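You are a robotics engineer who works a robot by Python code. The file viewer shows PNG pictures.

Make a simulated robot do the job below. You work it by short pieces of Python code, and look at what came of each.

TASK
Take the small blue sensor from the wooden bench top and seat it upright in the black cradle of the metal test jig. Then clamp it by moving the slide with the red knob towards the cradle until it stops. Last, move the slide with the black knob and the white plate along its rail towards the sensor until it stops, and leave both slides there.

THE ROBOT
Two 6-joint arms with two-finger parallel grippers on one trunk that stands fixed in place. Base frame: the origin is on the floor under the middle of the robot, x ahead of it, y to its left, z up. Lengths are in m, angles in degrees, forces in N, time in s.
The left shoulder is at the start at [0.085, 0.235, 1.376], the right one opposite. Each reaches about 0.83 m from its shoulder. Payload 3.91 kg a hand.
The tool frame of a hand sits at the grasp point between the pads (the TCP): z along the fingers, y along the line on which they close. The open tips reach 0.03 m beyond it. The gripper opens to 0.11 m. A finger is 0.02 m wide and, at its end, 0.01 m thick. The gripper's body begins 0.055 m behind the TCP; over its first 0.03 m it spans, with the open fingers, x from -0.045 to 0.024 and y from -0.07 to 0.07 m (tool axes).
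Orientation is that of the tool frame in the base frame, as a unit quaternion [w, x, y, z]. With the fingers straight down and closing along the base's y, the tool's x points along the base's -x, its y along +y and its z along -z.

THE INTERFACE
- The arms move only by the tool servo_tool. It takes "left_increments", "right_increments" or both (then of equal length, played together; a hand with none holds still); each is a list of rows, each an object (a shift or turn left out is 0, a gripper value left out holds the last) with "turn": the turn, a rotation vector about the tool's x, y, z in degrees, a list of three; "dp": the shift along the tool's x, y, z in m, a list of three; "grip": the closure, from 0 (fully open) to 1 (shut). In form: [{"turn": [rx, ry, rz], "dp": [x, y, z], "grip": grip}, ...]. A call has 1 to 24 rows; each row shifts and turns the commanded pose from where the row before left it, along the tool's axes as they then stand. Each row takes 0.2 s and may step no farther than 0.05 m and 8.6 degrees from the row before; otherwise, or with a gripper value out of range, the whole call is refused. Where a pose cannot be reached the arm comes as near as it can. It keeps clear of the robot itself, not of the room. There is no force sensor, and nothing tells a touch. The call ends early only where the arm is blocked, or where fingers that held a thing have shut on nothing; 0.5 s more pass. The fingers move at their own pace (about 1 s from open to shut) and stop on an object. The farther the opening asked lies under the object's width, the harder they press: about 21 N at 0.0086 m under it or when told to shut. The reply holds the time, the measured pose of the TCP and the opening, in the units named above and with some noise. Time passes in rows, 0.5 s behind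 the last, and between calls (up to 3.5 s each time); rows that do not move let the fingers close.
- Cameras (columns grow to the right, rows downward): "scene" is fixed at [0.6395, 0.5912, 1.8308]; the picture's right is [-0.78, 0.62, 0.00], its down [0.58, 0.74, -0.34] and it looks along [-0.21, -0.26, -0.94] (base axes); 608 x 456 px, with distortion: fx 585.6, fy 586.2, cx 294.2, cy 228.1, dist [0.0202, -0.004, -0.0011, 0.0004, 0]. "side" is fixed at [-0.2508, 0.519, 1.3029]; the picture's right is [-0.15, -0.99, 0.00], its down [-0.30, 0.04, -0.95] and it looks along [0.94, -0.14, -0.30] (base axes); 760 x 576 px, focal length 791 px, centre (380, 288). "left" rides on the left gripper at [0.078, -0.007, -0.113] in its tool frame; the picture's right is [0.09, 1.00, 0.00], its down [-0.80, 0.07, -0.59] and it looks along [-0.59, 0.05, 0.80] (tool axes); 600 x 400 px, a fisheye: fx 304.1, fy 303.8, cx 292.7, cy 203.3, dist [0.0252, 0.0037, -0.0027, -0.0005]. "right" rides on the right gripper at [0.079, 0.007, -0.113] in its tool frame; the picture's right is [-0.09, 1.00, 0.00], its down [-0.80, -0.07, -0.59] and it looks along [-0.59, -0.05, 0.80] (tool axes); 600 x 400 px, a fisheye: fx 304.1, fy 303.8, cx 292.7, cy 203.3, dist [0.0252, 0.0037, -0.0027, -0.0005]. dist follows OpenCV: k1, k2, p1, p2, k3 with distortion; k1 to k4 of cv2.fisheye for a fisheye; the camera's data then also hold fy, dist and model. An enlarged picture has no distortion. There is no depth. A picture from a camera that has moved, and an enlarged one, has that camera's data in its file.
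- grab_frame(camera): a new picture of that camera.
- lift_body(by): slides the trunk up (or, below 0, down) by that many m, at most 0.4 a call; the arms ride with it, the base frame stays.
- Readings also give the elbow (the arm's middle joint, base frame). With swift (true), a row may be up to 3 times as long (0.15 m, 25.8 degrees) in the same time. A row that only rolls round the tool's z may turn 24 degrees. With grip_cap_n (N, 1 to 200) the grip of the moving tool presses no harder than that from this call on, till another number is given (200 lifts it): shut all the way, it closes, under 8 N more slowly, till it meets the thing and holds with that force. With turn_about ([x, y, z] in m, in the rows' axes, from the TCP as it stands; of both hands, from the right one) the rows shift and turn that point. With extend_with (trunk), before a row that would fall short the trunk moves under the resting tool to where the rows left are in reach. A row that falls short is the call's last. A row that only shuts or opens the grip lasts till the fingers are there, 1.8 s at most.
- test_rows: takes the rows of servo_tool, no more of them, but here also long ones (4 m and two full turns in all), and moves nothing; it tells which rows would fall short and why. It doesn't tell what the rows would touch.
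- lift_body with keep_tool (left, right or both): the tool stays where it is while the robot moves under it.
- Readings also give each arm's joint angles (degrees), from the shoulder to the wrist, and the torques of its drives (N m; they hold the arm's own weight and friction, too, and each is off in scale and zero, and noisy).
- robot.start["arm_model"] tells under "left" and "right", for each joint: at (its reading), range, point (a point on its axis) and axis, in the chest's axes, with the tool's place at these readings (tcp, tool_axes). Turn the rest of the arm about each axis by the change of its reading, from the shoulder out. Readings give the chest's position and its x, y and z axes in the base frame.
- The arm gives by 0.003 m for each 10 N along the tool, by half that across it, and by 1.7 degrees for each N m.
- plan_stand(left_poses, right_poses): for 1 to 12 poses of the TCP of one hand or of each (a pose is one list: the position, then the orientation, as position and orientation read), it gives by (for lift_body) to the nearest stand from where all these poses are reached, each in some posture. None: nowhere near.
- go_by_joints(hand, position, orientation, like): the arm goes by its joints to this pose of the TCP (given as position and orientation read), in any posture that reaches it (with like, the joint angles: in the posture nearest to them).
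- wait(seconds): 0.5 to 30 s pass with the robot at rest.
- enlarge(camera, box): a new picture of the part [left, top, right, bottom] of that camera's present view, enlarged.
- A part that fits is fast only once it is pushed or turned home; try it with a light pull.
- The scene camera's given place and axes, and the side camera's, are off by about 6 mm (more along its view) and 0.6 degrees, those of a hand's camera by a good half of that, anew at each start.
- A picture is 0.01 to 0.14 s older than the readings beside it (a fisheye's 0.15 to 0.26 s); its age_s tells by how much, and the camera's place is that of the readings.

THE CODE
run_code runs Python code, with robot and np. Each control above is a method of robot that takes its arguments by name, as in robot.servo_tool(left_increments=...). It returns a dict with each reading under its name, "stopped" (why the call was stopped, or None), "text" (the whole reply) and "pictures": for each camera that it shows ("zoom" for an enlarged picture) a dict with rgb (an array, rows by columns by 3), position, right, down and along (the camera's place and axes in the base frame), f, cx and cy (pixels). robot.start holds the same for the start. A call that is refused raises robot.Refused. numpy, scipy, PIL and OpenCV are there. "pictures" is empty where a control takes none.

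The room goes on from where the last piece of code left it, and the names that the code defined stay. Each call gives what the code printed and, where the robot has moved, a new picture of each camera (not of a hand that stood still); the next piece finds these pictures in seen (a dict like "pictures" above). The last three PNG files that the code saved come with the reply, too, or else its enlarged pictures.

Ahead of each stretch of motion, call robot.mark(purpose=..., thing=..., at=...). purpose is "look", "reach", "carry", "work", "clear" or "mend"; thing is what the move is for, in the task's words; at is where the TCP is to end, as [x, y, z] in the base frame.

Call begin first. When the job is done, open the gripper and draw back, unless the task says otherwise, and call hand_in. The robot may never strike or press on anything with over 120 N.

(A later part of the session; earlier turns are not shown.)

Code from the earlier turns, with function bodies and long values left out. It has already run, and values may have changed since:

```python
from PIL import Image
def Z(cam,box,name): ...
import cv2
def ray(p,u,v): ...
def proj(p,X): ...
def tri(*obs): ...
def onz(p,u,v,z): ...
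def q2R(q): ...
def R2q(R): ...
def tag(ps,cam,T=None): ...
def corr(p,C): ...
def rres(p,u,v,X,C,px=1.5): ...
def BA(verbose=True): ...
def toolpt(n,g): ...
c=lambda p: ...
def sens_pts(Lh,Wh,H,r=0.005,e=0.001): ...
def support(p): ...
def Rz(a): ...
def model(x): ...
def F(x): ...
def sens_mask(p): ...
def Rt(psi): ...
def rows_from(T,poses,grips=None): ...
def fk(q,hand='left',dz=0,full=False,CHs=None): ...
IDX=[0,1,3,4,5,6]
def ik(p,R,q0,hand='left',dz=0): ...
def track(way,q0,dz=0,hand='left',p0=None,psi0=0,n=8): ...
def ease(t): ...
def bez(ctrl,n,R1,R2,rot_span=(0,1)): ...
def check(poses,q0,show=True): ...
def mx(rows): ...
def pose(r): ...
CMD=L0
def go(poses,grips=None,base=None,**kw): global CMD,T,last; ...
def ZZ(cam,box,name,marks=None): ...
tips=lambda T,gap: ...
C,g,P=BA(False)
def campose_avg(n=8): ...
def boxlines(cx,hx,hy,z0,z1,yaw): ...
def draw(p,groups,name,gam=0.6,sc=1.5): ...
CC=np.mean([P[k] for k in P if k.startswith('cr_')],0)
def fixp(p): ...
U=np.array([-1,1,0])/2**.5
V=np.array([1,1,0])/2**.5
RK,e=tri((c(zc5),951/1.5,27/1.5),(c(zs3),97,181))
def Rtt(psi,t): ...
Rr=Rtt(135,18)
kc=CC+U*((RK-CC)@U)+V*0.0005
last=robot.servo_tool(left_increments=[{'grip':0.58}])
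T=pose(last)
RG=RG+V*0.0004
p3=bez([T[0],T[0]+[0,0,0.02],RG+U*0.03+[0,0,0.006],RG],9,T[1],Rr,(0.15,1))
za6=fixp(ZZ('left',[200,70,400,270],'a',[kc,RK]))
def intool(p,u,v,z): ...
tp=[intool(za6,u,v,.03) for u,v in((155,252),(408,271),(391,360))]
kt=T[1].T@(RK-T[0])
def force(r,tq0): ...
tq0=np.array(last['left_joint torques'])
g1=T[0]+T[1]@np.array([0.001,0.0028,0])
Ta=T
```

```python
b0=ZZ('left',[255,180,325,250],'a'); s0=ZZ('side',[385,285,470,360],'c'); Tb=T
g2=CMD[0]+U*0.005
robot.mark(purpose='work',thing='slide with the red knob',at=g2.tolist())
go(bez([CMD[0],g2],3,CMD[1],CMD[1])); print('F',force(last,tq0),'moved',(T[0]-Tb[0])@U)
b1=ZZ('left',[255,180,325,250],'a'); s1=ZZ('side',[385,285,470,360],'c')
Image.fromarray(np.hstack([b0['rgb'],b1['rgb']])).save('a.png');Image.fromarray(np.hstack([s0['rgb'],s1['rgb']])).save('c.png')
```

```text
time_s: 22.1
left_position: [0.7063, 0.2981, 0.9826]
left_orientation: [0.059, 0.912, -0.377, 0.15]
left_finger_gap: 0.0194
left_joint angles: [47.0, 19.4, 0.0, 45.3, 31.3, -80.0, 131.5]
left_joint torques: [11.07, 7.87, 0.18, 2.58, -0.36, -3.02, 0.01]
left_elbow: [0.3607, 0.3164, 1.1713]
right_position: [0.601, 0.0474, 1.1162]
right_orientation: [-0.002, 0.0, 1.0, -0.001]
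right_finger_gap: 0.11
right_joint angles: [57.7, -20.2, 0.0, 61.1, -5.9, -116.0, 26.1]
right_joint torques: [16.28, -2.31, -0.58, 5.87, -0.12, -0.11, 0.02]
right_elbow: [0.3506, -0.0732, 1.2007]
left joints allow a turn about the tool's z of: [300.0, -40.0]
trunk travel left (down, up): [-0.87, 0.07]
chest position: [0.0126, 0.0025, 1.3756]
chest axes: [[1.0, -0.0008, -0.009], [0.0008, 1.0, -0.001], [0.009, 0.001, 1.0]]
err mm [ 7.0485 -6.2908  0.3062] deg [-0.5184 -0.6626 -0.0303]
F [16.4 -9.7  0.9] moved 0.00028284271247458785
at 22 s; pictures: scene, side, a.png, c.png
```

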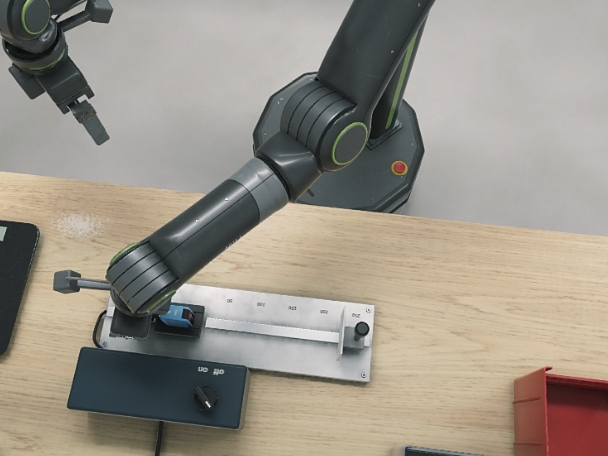

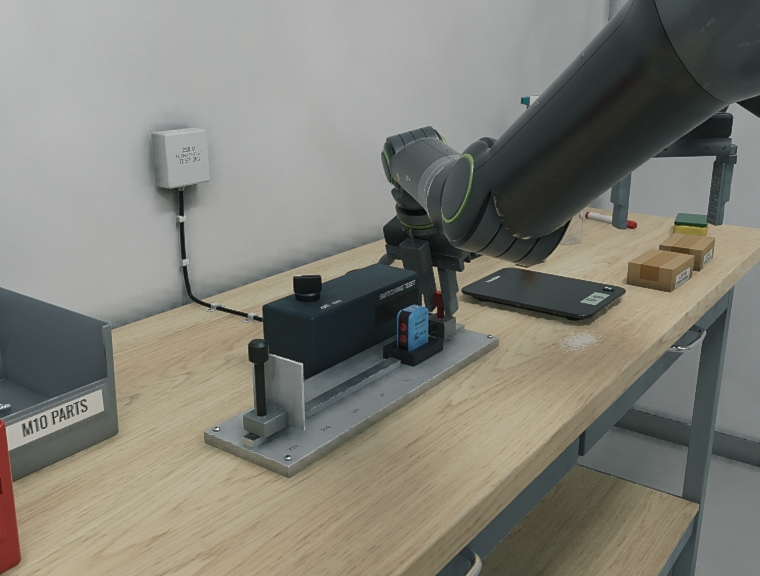

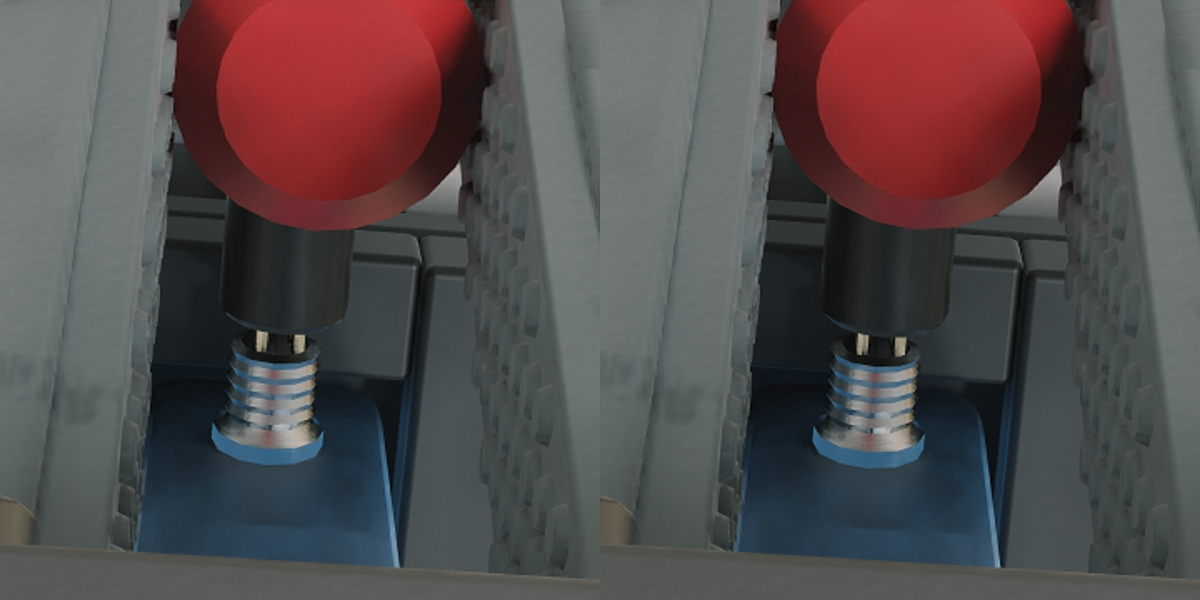

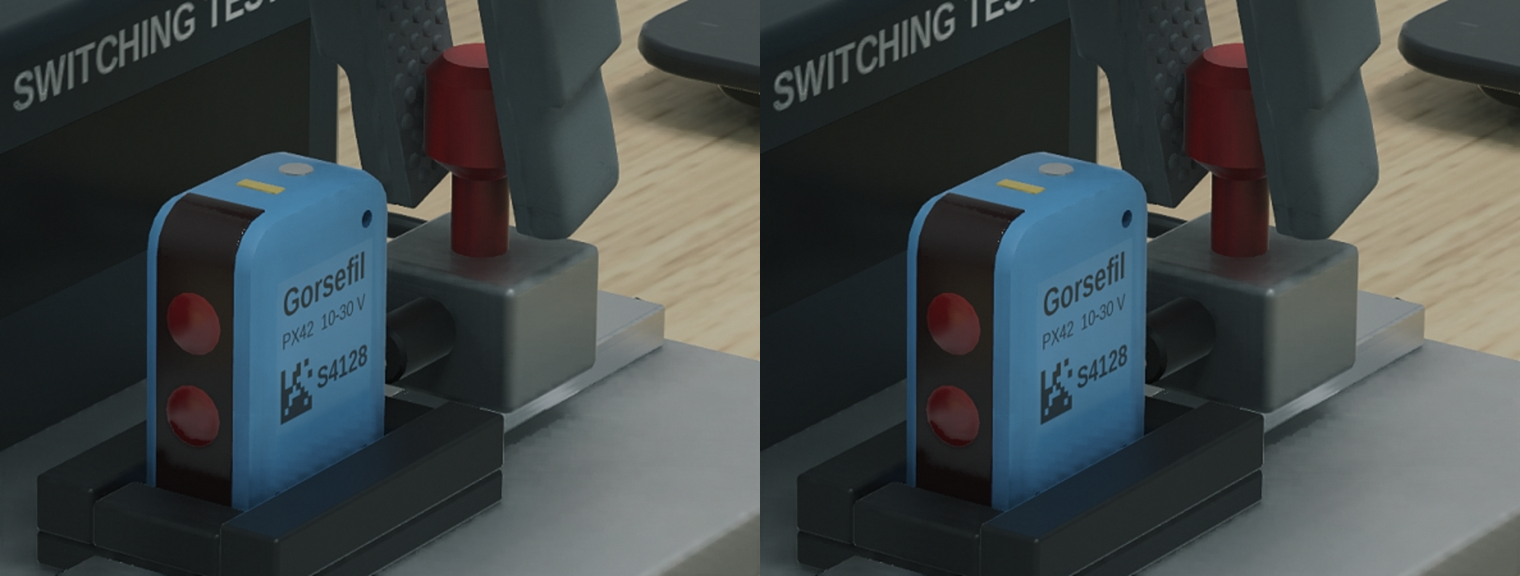

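```python
BK=CC+U*0.2719+V*0.0004; BK[2]=1.009
for tl in(18,8):
    Rb=Rtt(135,tl); BG=BK-Rb[:,2]*0.018
    st=CMD[0]-U*0.007
    p5=bez([st,st+[0,0,0.075],BG-U*0.12+[0,0,0.03],BG+[0,0,0.06],BG],16,CMD[1],Rb,(0.3,0.95))
    print(tl,BG,mx(rows_from((st,CMD[1]),p5)));q=check(p5+[(BG+U*-d,Rb) for d in(.05,.1,.15,.21)],last['left_joint angles'])
    print([(round((p+R[:,2]*.03-CC)@U,3),round((p+R[:,2]*.03)[2],3)) for p,R in p5])
    print(robot.test_rows(left_increments=rows_from(CMD,p5+[(BG-U*.21,Rb)]))['text'])
```

```text
18 [0.4681 0.5365 1.0261] (np.float64(0.042116199850136635), np.float64(0.06586935335441034))
[0.704 0.3   0.987] [ 50.  19.   0.  39.  31. -78. 130.] 0.0
[0.702 0.301 0.995] [ 50.  20.   0.  41.  31. -80. 130.] 0.0
[0.697 0.306 1.006] [ 48.  21.   0.  45.  32. -83. 132.] 0.0
[0.686 0.317 1.019] [ 46.  22.   0.  51.  33. -87. 133.] 0.0
[0.669 0.335 1.03 ] [ 43.  25.   0.  58.  35. -90. 134.] 0.0
[0.646 0.358 1.04 ] [ 39.  29.   0.  65.  39. -93. 135.] 0.0
[0.619 0.385 1.049] [ 35.  33.   0.  71.  44. -96. 136.] 0.0
[0.589 0.415 1.055] [ 31.  39.   0.  76.  49. -96. 137.] 0.0
[0.56  0.444 1.059] [ 26.  44.   0.  80.  56. -95. 137.] 0.0
[0.532 0.472 1.061] [ 21.  50.   0.  82.  61. -93. 136.] 0.0
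[0.508 0.496 1.061] [ 17.  55.   0.  83.  67. -90. 135.] 0.0
[0.489 0.516 1.057] [ 13.  58.   0.  84.  70. -87. 133.] 0.0
[0.476 0.529 1.049] [ 10.  60.   0.  83.  73. -85. 132.] 0.0
[0.47  0.535 1.039] [  9.  60.   0.  82.  73. -83. 130.] 0.0
[0.468 0.536 1.031] [  9.  59.   0.  81.  73. -82. 129.] 0.0
[0.468 0.537 1.026] [  9.  59.   0.  81.  72. -82. 129.] 0.0
[0.503 0.501 1.026] [ 15.  52.   0.  80.  65. -87. 132.] 0.0
[0.539 0.466 1.026] [ 21.  46.   0.  79.  58. -90. 133.] 0.0
[0.574 0.43  1.026] [ 27.  39.   0.  75.  51. -92. 134.] 0.0
[0.617 0.388 1.026] [ 34.  33.   0.  69.  43. -93. 134.] 0.0
[(np.float64(-0.066), np.float64(0.959)), (np.float64(-0.064), np.float64(0.967)), (np.float64(-0.056), np.float64(0.978)), (np.float64(-0.041), np.float64(0.99)), (np.float64(-0.016), np.float64(1.002)), (np.float64(0.016), np.float64(1.012)), (np.float64(0.055), np.float64(1.02)), (np.float64(0.096), np.float64(1.026)), (np.float64(0.138), np.float64(1.031)), (np.float64(0.178), np.float64(1.033)), (np.float64(0.212), np.float64(1.032)), (np.float64(0.239), np.float64(1.028)), (np.float64(0.257), np.float64(1.02)), (np.float64(0.265), np.float64(1.01)), (np.float64(0.268), np.float64(1.003)), (np.float64(0.268), np.float64(0.998))]
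every row is in reach
8 [0.4702 0.5343 1.0268] (np.float64(0.04181447260739118), np.float64(1.6373656205331912))
[0.704 0.3   0.987] [ 50.  19.   0.  39.  31. -78. 130.] 0.0
[0.702 0.301 0.995] [ 50.  20.   0.  41.  31. -80. 130.] 0.0
[0.697 0.306 1.006] [ 48.  21.   0.  45.  32. -83. 132.] 0.0
[0.687 0.317 1.019] [ 46.  22.   0.  51.  33. -87. 133.] 0.0
[0.669 0.334 1.03 ] [ 43.  25.   0.  58.  35. -90. 134.] 0.0
[0.647 0.357 1.041] [ 40.  28.   0.  65.  39. -94. 135.] 0.0
[0.62  0.384 1.049] [ 36.  33.   0.  71.  43. -96. 136.] 0.0
[0.591 0.414 1.055] [ 32.  38.   0.  76.  47. -98. 137.] 0.0
[0.561 0.443 1.06 ] [ 28.  43.   0.  79.  52. -98. 137.] 0.0
[0.534 0.471 1.062] [ 24.  48.   0.  82.  56. -98. 137.] 0.0
[0.51  0.495 1.061] [ 20.  52.   0.  83.  59. -97. 136.] 0.0
[0.491 0.514 1.057] [ 17.  55.   0.  84.  61. -96. 135.] 0.0
[0.478 0.526 1.049] [ 15.  56.   0.  83.  62. -95. 134.] 0.0
[0.472 0.532 1.04 ] [ 14.  56.   0.  83.  61. -94. 133.] 0.0
[0.47  0.534 1.032] [ 13.  55.   0.  82.  61. -93. 132.] 0.0
[0.47  0.534 1.027] [ 13.  55.   0.  81.  60. -93. 132.] 0.0
[0.506 0.499 1.027] [ 20.  48.   0.  80.  53. -97. 133.] 0.0
[0.541 0.464 1.027] [  26.   42.    0.   77.   46. -100.  134.] 0.0
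[0.576 0.428 1.027] [  31.   36.    0.   73.   40. -101.  134.] 0.0
[0.619 0.386 1.027] [  38.   29.    0.   65.   33. -100.  134.] 0.0
[(np.float64(-0.066), np.float64(0.959)), (np.float64(-0.064), np.float64(0.967)), (np.float64(-0.057), np.float64(0.978)), (np.float64(-0.041), np.float64(0.99)), (np.float64(-0.017), np.float64(1.002)), (np.float64(0.015), np.float64(1.012)), (np.float64(0.054), np.float64(1.02)), (np.float64(0.096), np.float64(1.026)), (np.float64(0.138), np.float64(1.031)), (np.float64(0.178), np.float64(1.033)), (np.float64(0.212), np.float64(1.032)), (np.float64(0.24), np.float64(1.028)), (np.float64(0.259), np.float64(1.02)), (np.float64(0.267), np.float64(1.01)), (np.float64(0.27), np.float64(1.002)), (np.float64(0.27), np.float64(0.997))]
every row is in reach
at 22 s; pictures: scene, side
```

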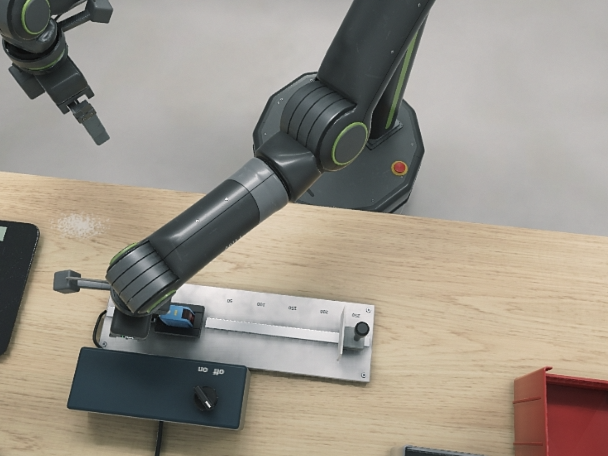

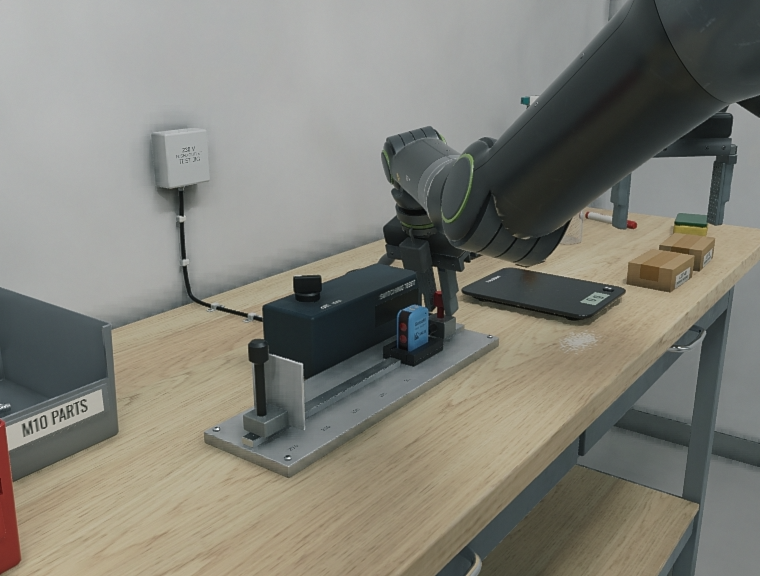

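```python
robot.mark(purpose='clear',thing='red knob',at=T[0].tolist())
st=CMD[0]-U*0.007
go([(st,CMD[1]),(st,CMD[1])],[None,0.58])
Rb=Rtt(135,18); BG=BK-Rb[:,2]*0.017
if last['left_finger_gap']>0.04:
    robot.mark(purpose='reach',thing='black knob',at=BG.tolist())
    st=T[0]
    p5=bez([st,st+[0,0,0.085],BG-U*0.12+[0,0,0.03],BG+[0,0,0.06],BG],16,T[1],Rb,(0.3,0.95))
    go(p5,base=T)
za8=fixp(ZZ('left',[200,70,400,270],'a',[BK,P['blktop']]));zc8=ZZ('side',[200,270,480,450],'c',[BK]+tips(T,last['left_finger_gap']));zb8=ZZ('scene',[105,275,215,355],'b')
```

```text
time_s: 24.1
left_position: [0.7051, 0.2983, 0.9815]
left_orientation: [0.06, 0.913, -0.376, 0.145]
left_finger_gap: 0.0465
left_joint angles: [48.5, 19.1, 0.0, 42.0, 30.9, -79.2, 130.8]
left_joint torques: [18.71, 4.64, 0.17, 5.01, 0.31, 0.19, -0.1]
left_elbow: [0.3671, 0.3147, 1.1791]
right_position: [0.5982, 0.0478, 1.117]
right_orientation: [-0.001, 0.0, 1.0, -0.001]
right_finger_gap: 0.11
right_joint angles: [58.0, -19.9, 0.0, 60.2, -5.5, -115.6, 26.3]
right_joint torques: [16.44, -2.31, -0.49, 5.72, -0.09, -0.09, 0.03]
right_elbow: [0.3506, -0.0751, 1.2011]
left joints allow a turn about the tool's z of: [300.0, -40.0]
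trunk travel left (down, up): [-0.87, 0.07]
chest position: [0.008, 0.0025, 1.375]
chest axes: [[1.0, 0.0, -0.0054], [0.0, 1.0, -0.0016], [0.0054, 0.0016, 1.0]]
err mm [ 0.8987 -1.1411 -0.7938] deg [-0.4169 -0.0731  0.0686]
time_s: 28.3
left_position: [0.4682, 0.5362, 1.0256]
left_orientation: [0.06, 0.913, -0.376, 0.145]
left_finger_gap: 0.0465
left_joint angles: [7.4, 59.6, 0.0, 83.0, 72.7, -81.6, 130.3]
left_joint torques: [8.08, 11.74, -0.16, 2.3, 0.3, 0.0, -0.03]
left_elbow: [0.1346, 0.5341, 1.1997]
right_position: [0.5979, 0.0479, 1.1168]
right_orientation: [-0.001, 0.0, 1.0, -0.001]
right_finger_gap: 0.11
right_joint angles: [58.1, -19.7, 0.0, 60.0, -5.2, -115.4, 26.2]
right_joint torques: [17.17, -1.7, -0.53, 5.41, -0.05, 0.0, 0.05]
right_elbow: [0.3518, -0.0765, 1.2027]
left joints allow a turn about the tool's z of: [300.0, -40.0]
trunk travel left (down, up): [-0.87, 0.07]
chest position: [0.005, 0.0041, 1.3758]
chest axes: [[1.0, 0.0, -0.004], [0.0, 1.0, -0.0029], [0.004, 0.0029, 1.0]]
err mm [-0.0825 -0.0909  0.432 ] deg [-0.0639 -0.0219  0.2287]
at 28 s; pictures: scene, left, side, a.png, c.png, b.png
```

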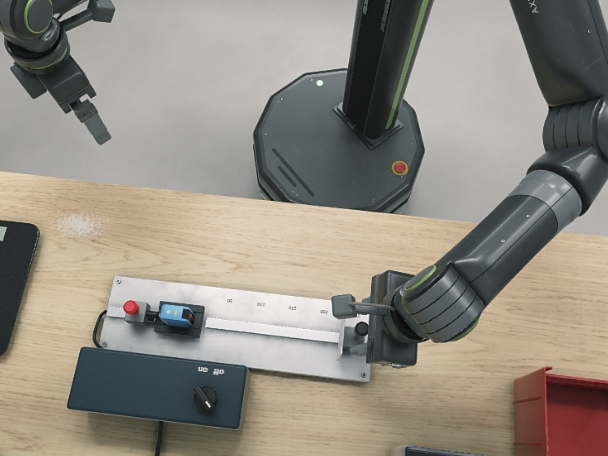

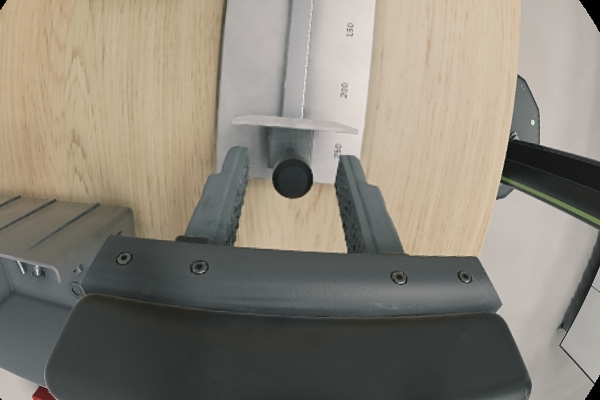

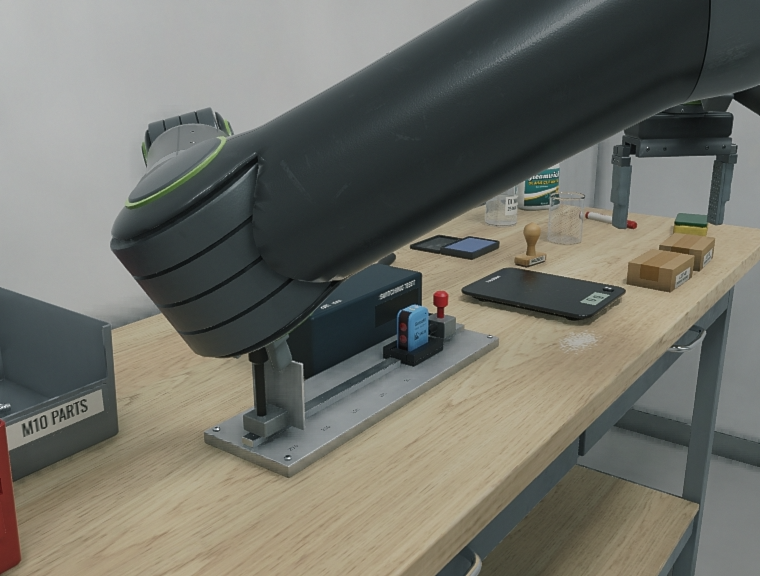

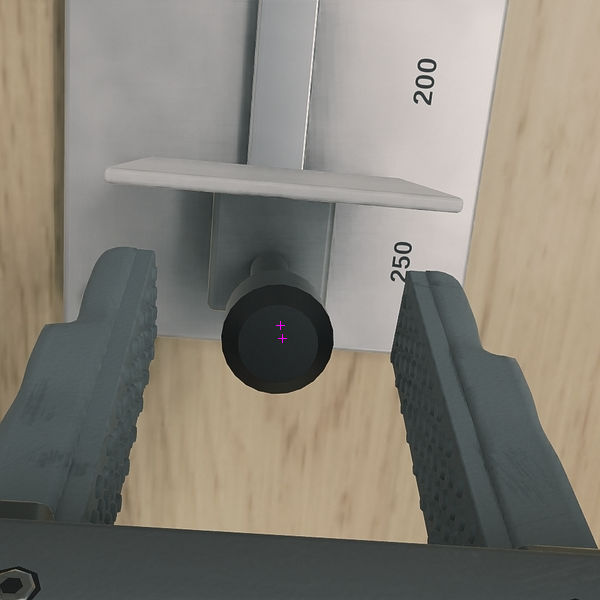

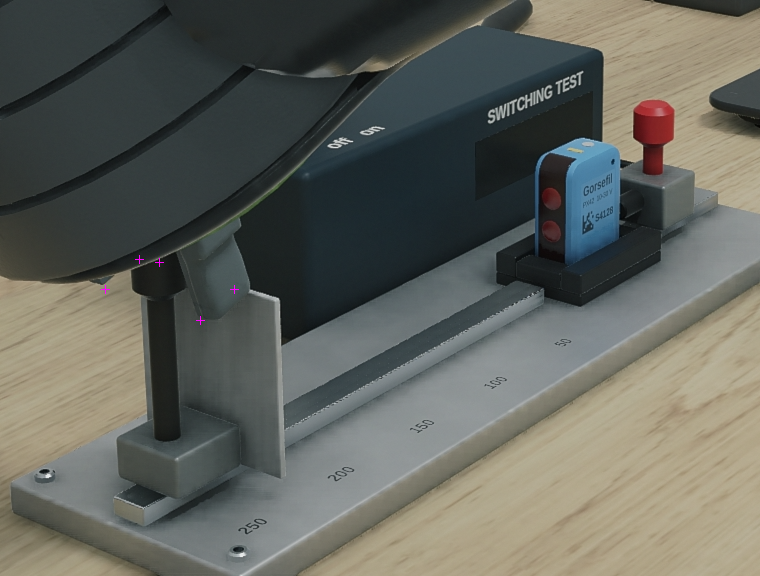

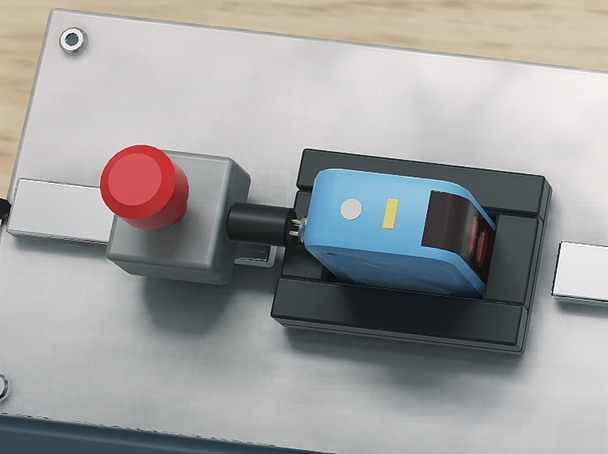

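```python
s2=ZZ('side',[385,285,470,360],'c')
Image.fromarray(np.hstack([s1['rgb'],s2['rgb']])).save('c.png')
def shift(a,b,box):
    l,t,r,bt=box; f=lambda p:cv2.cvtColor(p['rgb'][t:bt,l:r],cv2.COLOR_RGB2GRAY).astype(np.float32)
    return cv2.phaseCorrelate(f(a),f(b),cv2.createHanningWindow((r-l,bt-t),cv2.CV_32F))
print(shift(s1,s2,(440,250,610,420)),shift(s1,s2,(150,150,390,450)))
print((onz(c(zb8),134,179,RK[2])-RK)@U)
```

```text
((0.03317442089472422, 0.03593339351560587), 1.051123916366954) ((-0.002725972453887948, -0.00838566911994576), 0.9315882148742676)
0.027159957643323625
at 28 s; pictures: c.png
```

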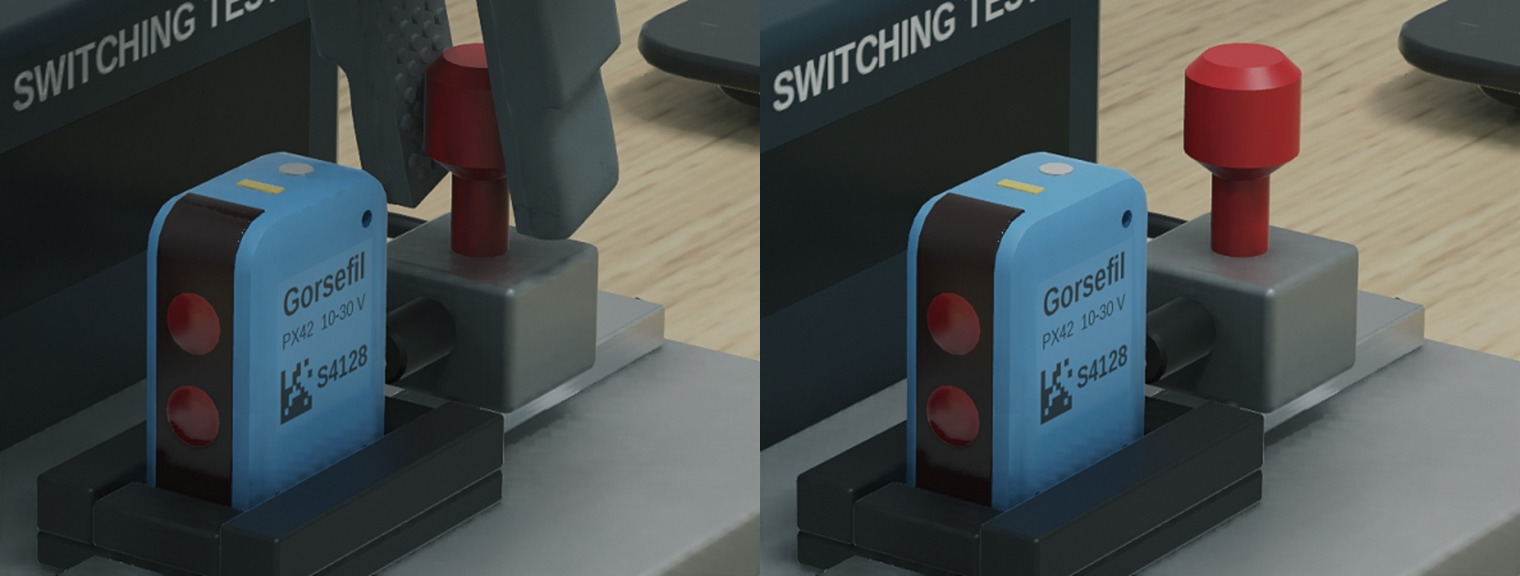

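```python
robot.mark(purpose='reach',thing='black knob',at=BG.tolist())
go([CMD],[1.0]); Ta=T
if last['stopped'] is None and 0.014<last['left_finger_gap']<0.025:
    g3=CMD[0]-U*0.16
    robot.mark(purpose='work',thing='slide with the black knob and the white plate',at=g3.tolist())
    go(bez([CMD[0],g3],16,Rb,Rb)); print('moved',(T[0]-Ta[0])@U,'lag',(T[0]-CMD[0])@U)
za9=fixp(ZZ('left',[180,0,420,240],'a'));zc9=ZZ('side',[300,260,480,410],'c')
```

```text
time_s: 29.5
left_position: [0.4678, 0.5357, 1.0257]
left_orientation: [0.061, 0.912, -0.379, 0.145]
left_finger_gap: 0.0195
left_joint angles: [7.4, 59.7, 0.0, 82.8, 73.1, -81.7, 129.9]
left_joint torques: [6.53, 13.01, 0.19, 1.75, 0.21, -0.21, -0.09]
left_elbow: [0.1346, 0.5341, 1.1997]
right_position: [0.5981, 0.0476, 1.1169]
right_orientation: [-0.001, 0.0, 1.0, -0.001]
right_finger_gap: 0.11
right_joint angles: [58.1, -19.7, 0.0, 60.0, -5.2, -115.4, 26.2]
right_joint torques: [16.79, -2.1, -0.51, 5.62, -0.04, -0.01, 0.04]
right_elbow: [0.3518, -0.0765, 1.2027]
left joints allow a turn about the tool's z of: [300.0, -40.0]
trunk travel left (down, up): [-0.87, 0.07]
chest position: [0.0054, 0.0037, 1.3759]
chest axes: [[1.0, -0.0002, -0.0043], [0.0002, 1.0, -0.0027], [0.0043, 0.0027, 1.0]]
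err mm [-0.4825 -0.5909  0.532 ] deg [-0.1256 -0.0158 -0.1449]
time_s: 33.2
left_position: [0.5825, 0.4229, 1.0275]
left_orientation: [0.062, 0.912, -0.379, 0.143]
left_finger_gap: 0.0195
left_joint angles: [27.6, 38.5, 0.0, 76.2, 50.0, -93.3, 135.1]
left_joint torques: [12.74, 7.83, -0.06, 3.55, 0.16, 0.51, -0.09]
left_elbow: [0.2515, 0.4416, 1.147]
right_position: [0.5978, 0.0474, 1.1177]
right_orientation: [-0.001, 0.0, 1.0, -0.001]
right_finger_gap: 0.11
right_joint angles: [58.1, -19.8, 0.0, 60.1, -5.3, -115.5, 26.3]
right_joint torques: [16.39, -1.79, -0.41, 5.9, -0.05, -0.09, 0.02]
right_elbow: [0.3516, -0.0762, 1.2038]
left joints allow a turn about the tool's z of: [300.0, -30.0]
trunk travel left (down, up): [-0.87, 0.07]
chest position: [0.0053, 0.0014, 1.376]
chest axes: [[1.0, 0.0, -0.0038], [0.0, 1.0, -0.0019], [0.0038, 0.0019, 1.0]]
err mm [ 1.0804 -0.2538  2.332 ] deg [-0.1436  0.2367 -0.1752]
moved -0.16086679271993953 lag -0.000943410354901495
at 33 s; pictures: scene, left, side, a.png, c.png
```

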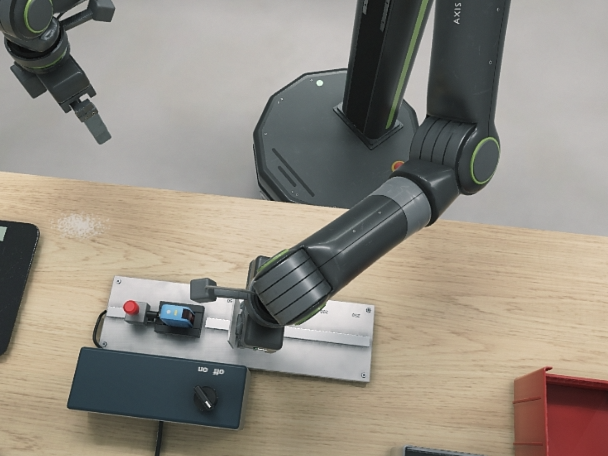

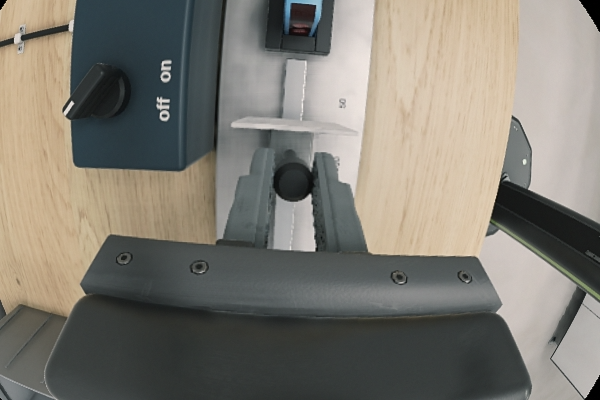

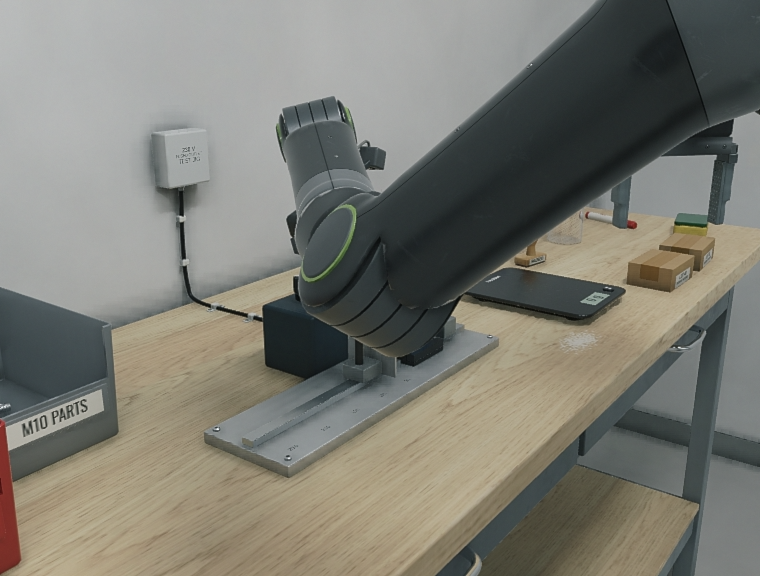

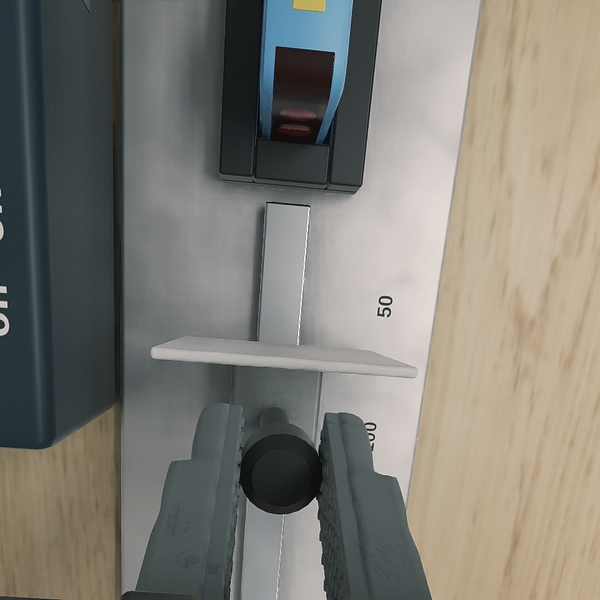

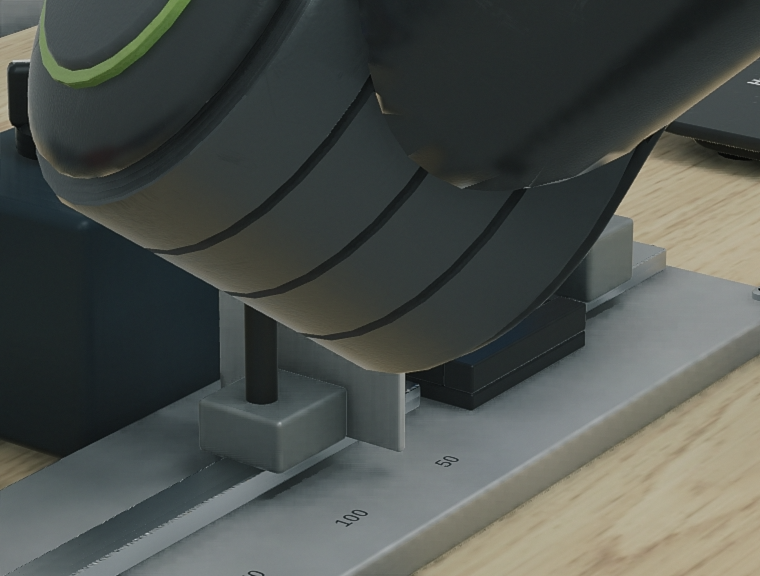

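```python
robot.mark(purpose='work',thing='slide with the black knob and the white plate',at=(CMD[0]-U*0.045).tolist())
tot=0; step=0.015
while tot<0.058:
    g4=CMD[0]-U*step; tot+=step
    rows=rows_from(CMD,[(CMD[0]+(g4-CMD[0])*k/3,Rb) for k in(1,2,3)])
    last=robot.servo_tool(left_increments=rows); CMD=(g4,Rb); T=pose(last)
    lag=(T[0]-CMD[0])@U; tw=last['left_joint torques'][5]
    print('moved',round((T[0]-Ta[0])@U,4),'lag',round(lag,4),last['left_joint torques'],last['left_finger_gap'],last['stopped'])
    if last['stopped'] or lag>0.002 or tw>1.3: break
za10=fixp(ZZ('left',[180,0,420,240],'a'));zc10=ZZ('side',[330,260,490,400],'c');zb10=ZZ('scene',[110,260,270,380],'b')
```

```text
moved -0.1768 lag -0.0019 [14.18, 9.09, 0.02, 4.94, 0.42, 0.62, -0.06] 0.0195 None
moved -0.1825 lag 0.0074 [20.52, 3.58, 0.2, 6.33, 0.8, 3.67, 0.03] 0.0198 None
at 35 s; pictures: scene, left, side, a.png, c.png, b.png
```

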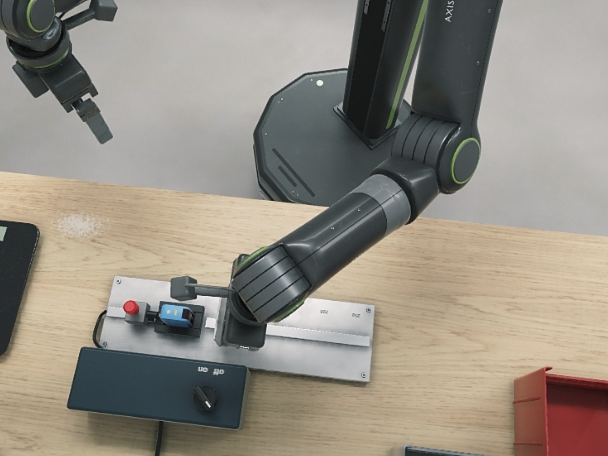

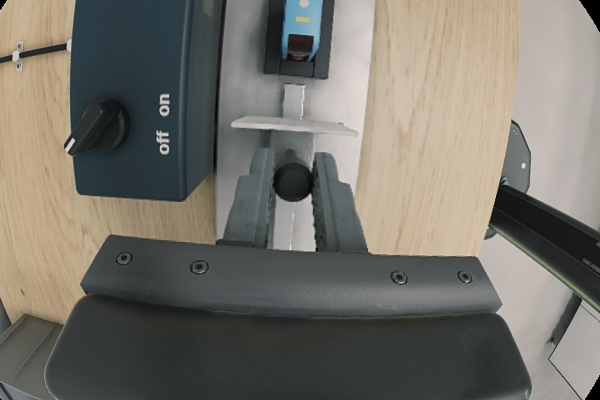

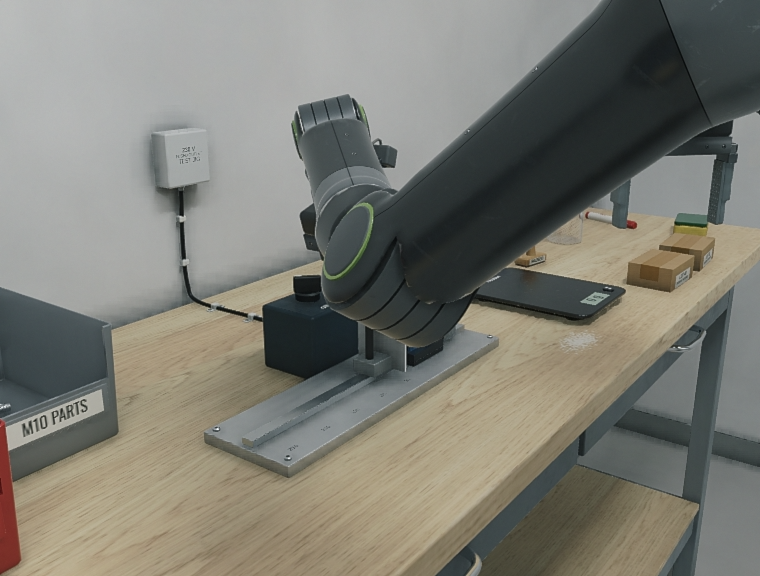

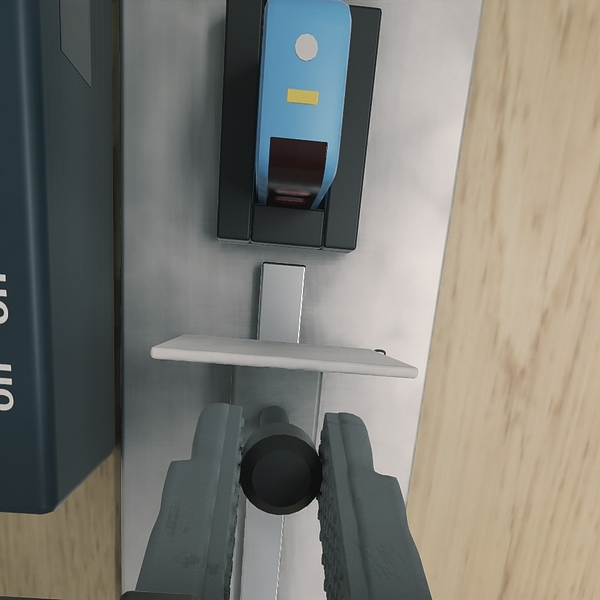

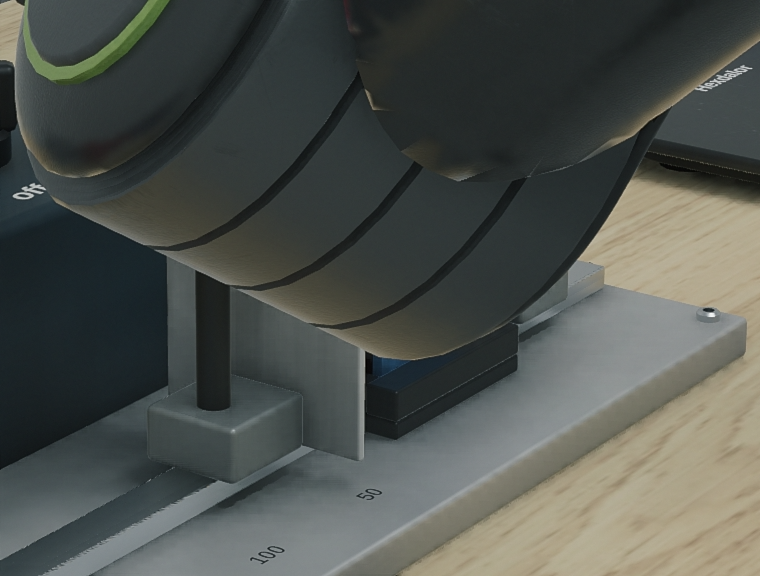

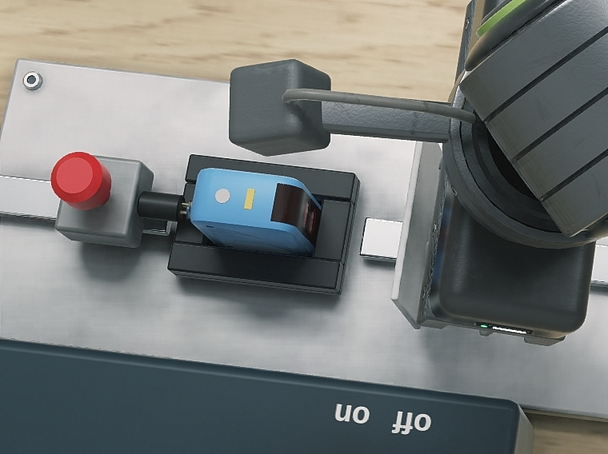

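```python
end=T[0]+[-0.08,-0.01,0.095]
mk=lambda st,R:bez([st,st-R[:,2]*0.075,end+[0.03,0.01,-0.005],end],10,R,R)
t=robot.test_rows(left_increments=rows_from(CMD,mk(T[0],Rb)))['text'];print(t)
if t.startswith('every'):
    robot.mark(purpose='clear',thing='black knob',at=end.tolist())
    st=CMD[0]+U*0.006
    go([(st,Rb),(st,Rb)],[None,0.55])
    if last['left_finger_gap']>0.04:
        go(mk(T[0],T[1]),[None]*4+[0.0]*6,base=T)
s3=ZZ('side',[330,260,490,400],'c');zb11=ZZ('scene',[110,260,270,380],'b')
print(shift(zc10,s3,(140,370,370,490)),shift(zb10,zb11,(40,140,350,280)))
```

```text
every row is in reach
time_s: 36.5
left_position: [0.5992, 0.4066, 1.0247]
left_orientation: [0.061, 0.912, -0.379, 0.144]
left_finger_gap: 0.0497
left_joint angles: [30.2, 35.7, 0.0, 74.1, 47.0, -93.5, 135.2]
left_joint torques: [14.18, 7.6, 0.03, 4.14, 0.3, 0.07, -0.05]
left_elbow: [0.2687, 0.4269, 1.1463]
right_position: [0.5977, 0.0474, 1.1177]
right_orientation: [-0.002, 0.0, 1.0, -0.001]
right_finger_gap: 0.11
right_joint angles: [58.1, -19.8, 0.0, 60.1, -5.3, -115.5, 26.2]
right_joint torques: [17.28, -1.26, -0.37, 5.63, 0.03, 0.04, 0.07]
right_elbow: [0.352, -0.0746, 1.203]
left joints allow a turn about the tool's z of: [300.0, -30.0]
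trunk travel left (down, up): [-0.87, 0.07]
chest position: [0.0056, 0.0029, 1.3741]
chest axes: [[1.0, 0.0, -0.0049], [0.0, 1.0, -0.0022], [0.0049, 0.0022, 1.0]]
err mm [ 0.8099  0.4168 -0.468 ] deg [-0.0823  0.0888 -0.1518]
time_s: 38.8
left_position: [0.516, 0.3964, 1.1237]
left_orientation: [0.06, 0.912, -0.379, 0.144]
left_finger_gap: 0.1101
left_joint angles: [22.8, 48.9, 0.0, 101.8, 63.1, -103.1, 154.3]
left_joint torques: [11.04, 9.38, 0.11, 2.42, 0.28, 0.18, -0.05]
left_elbow: [0.218, 0.4908, 1.1774]
right_position: [0.5976, 0.0474, 1.118]
right_orientation: [-0.001, 0.0, 1.0, -0.001]
right_finger_gap: 0.11
right_joint angles: [58.1, -19.7, 0.0, 60.0, -5.2, -115.4, 26.2]
right_joint torques: [16.88, -1.68, -0.52, 6.05, -0.07, -0.06, 0.02]
right_elbow: [0.3529, -0.0762, 1.2015]
left joints allow a turn about the tool's z of: [320.0, -10.0]
trunk travel left (down, up): [-0.87, 0.07]
chest position: [0.0052, 0.0037, 1.3758]
chest axes: [[1.0, 0.0, -0.0043], [0.0, 1.0, -0.0025], [0.0043, 0.0025, 1.0]]
err mm [-1.4 -0.8  1.8] deg [ 0.1045 -0.0434  0.0165]
((0.013011257996879522, 0.020202291757200896), 0.9961613349119822) ((-0.0018210595500249838, -0.004142205483788075), 0.9857872045288484)
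at 39 s; pictures: scene, left, side, c.png, b.png
```

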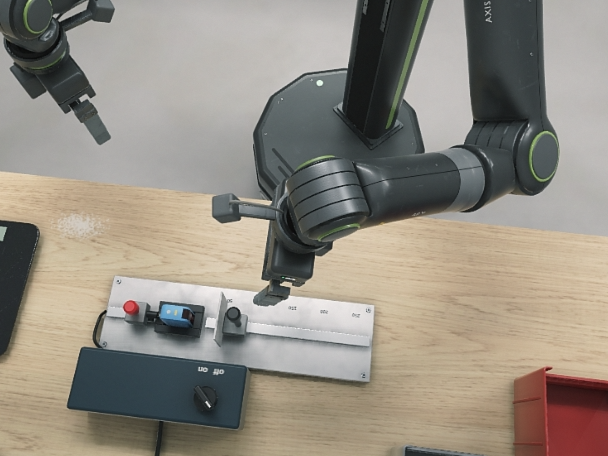

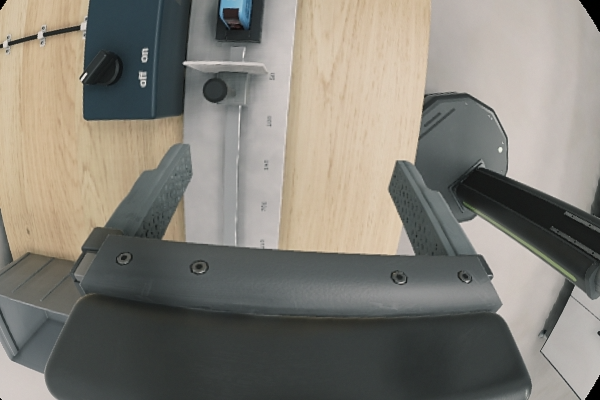

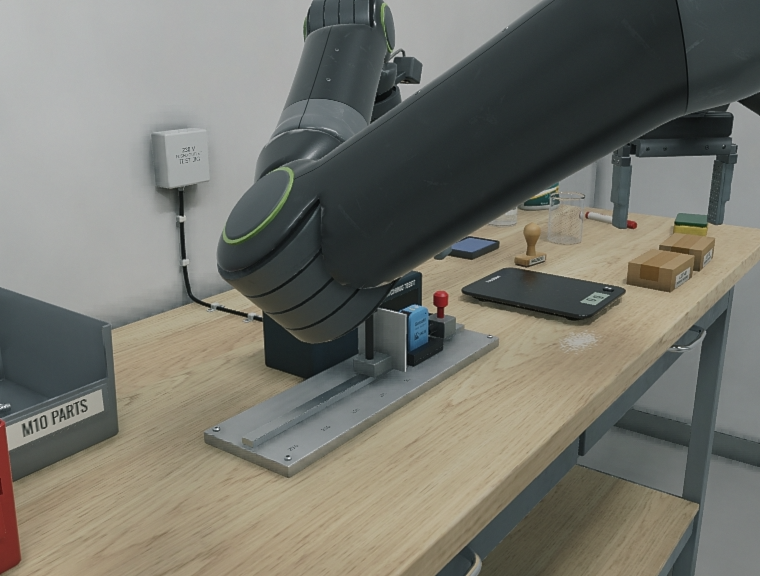

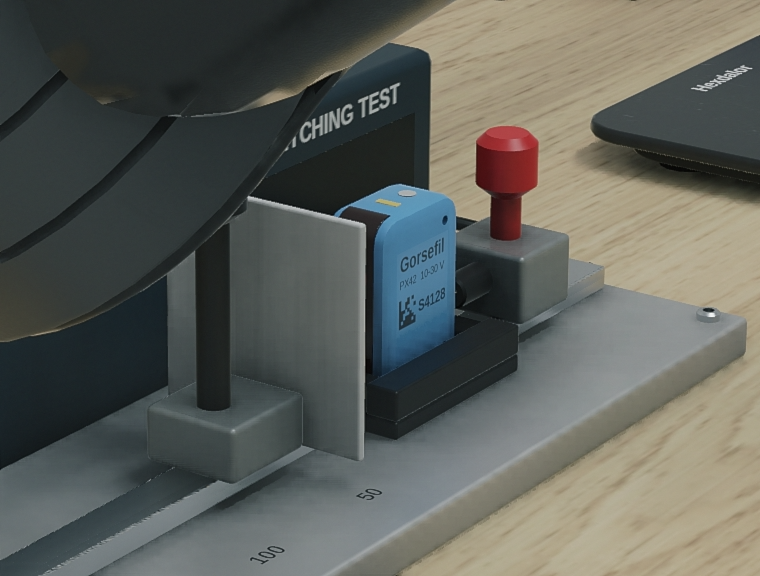

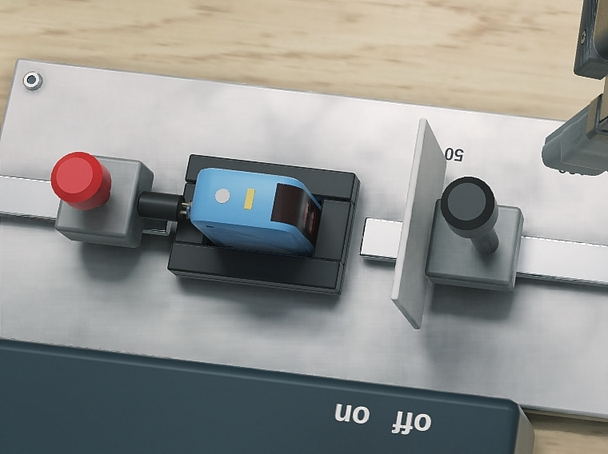

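Request:
hand_in()

```text
Handed in.
```

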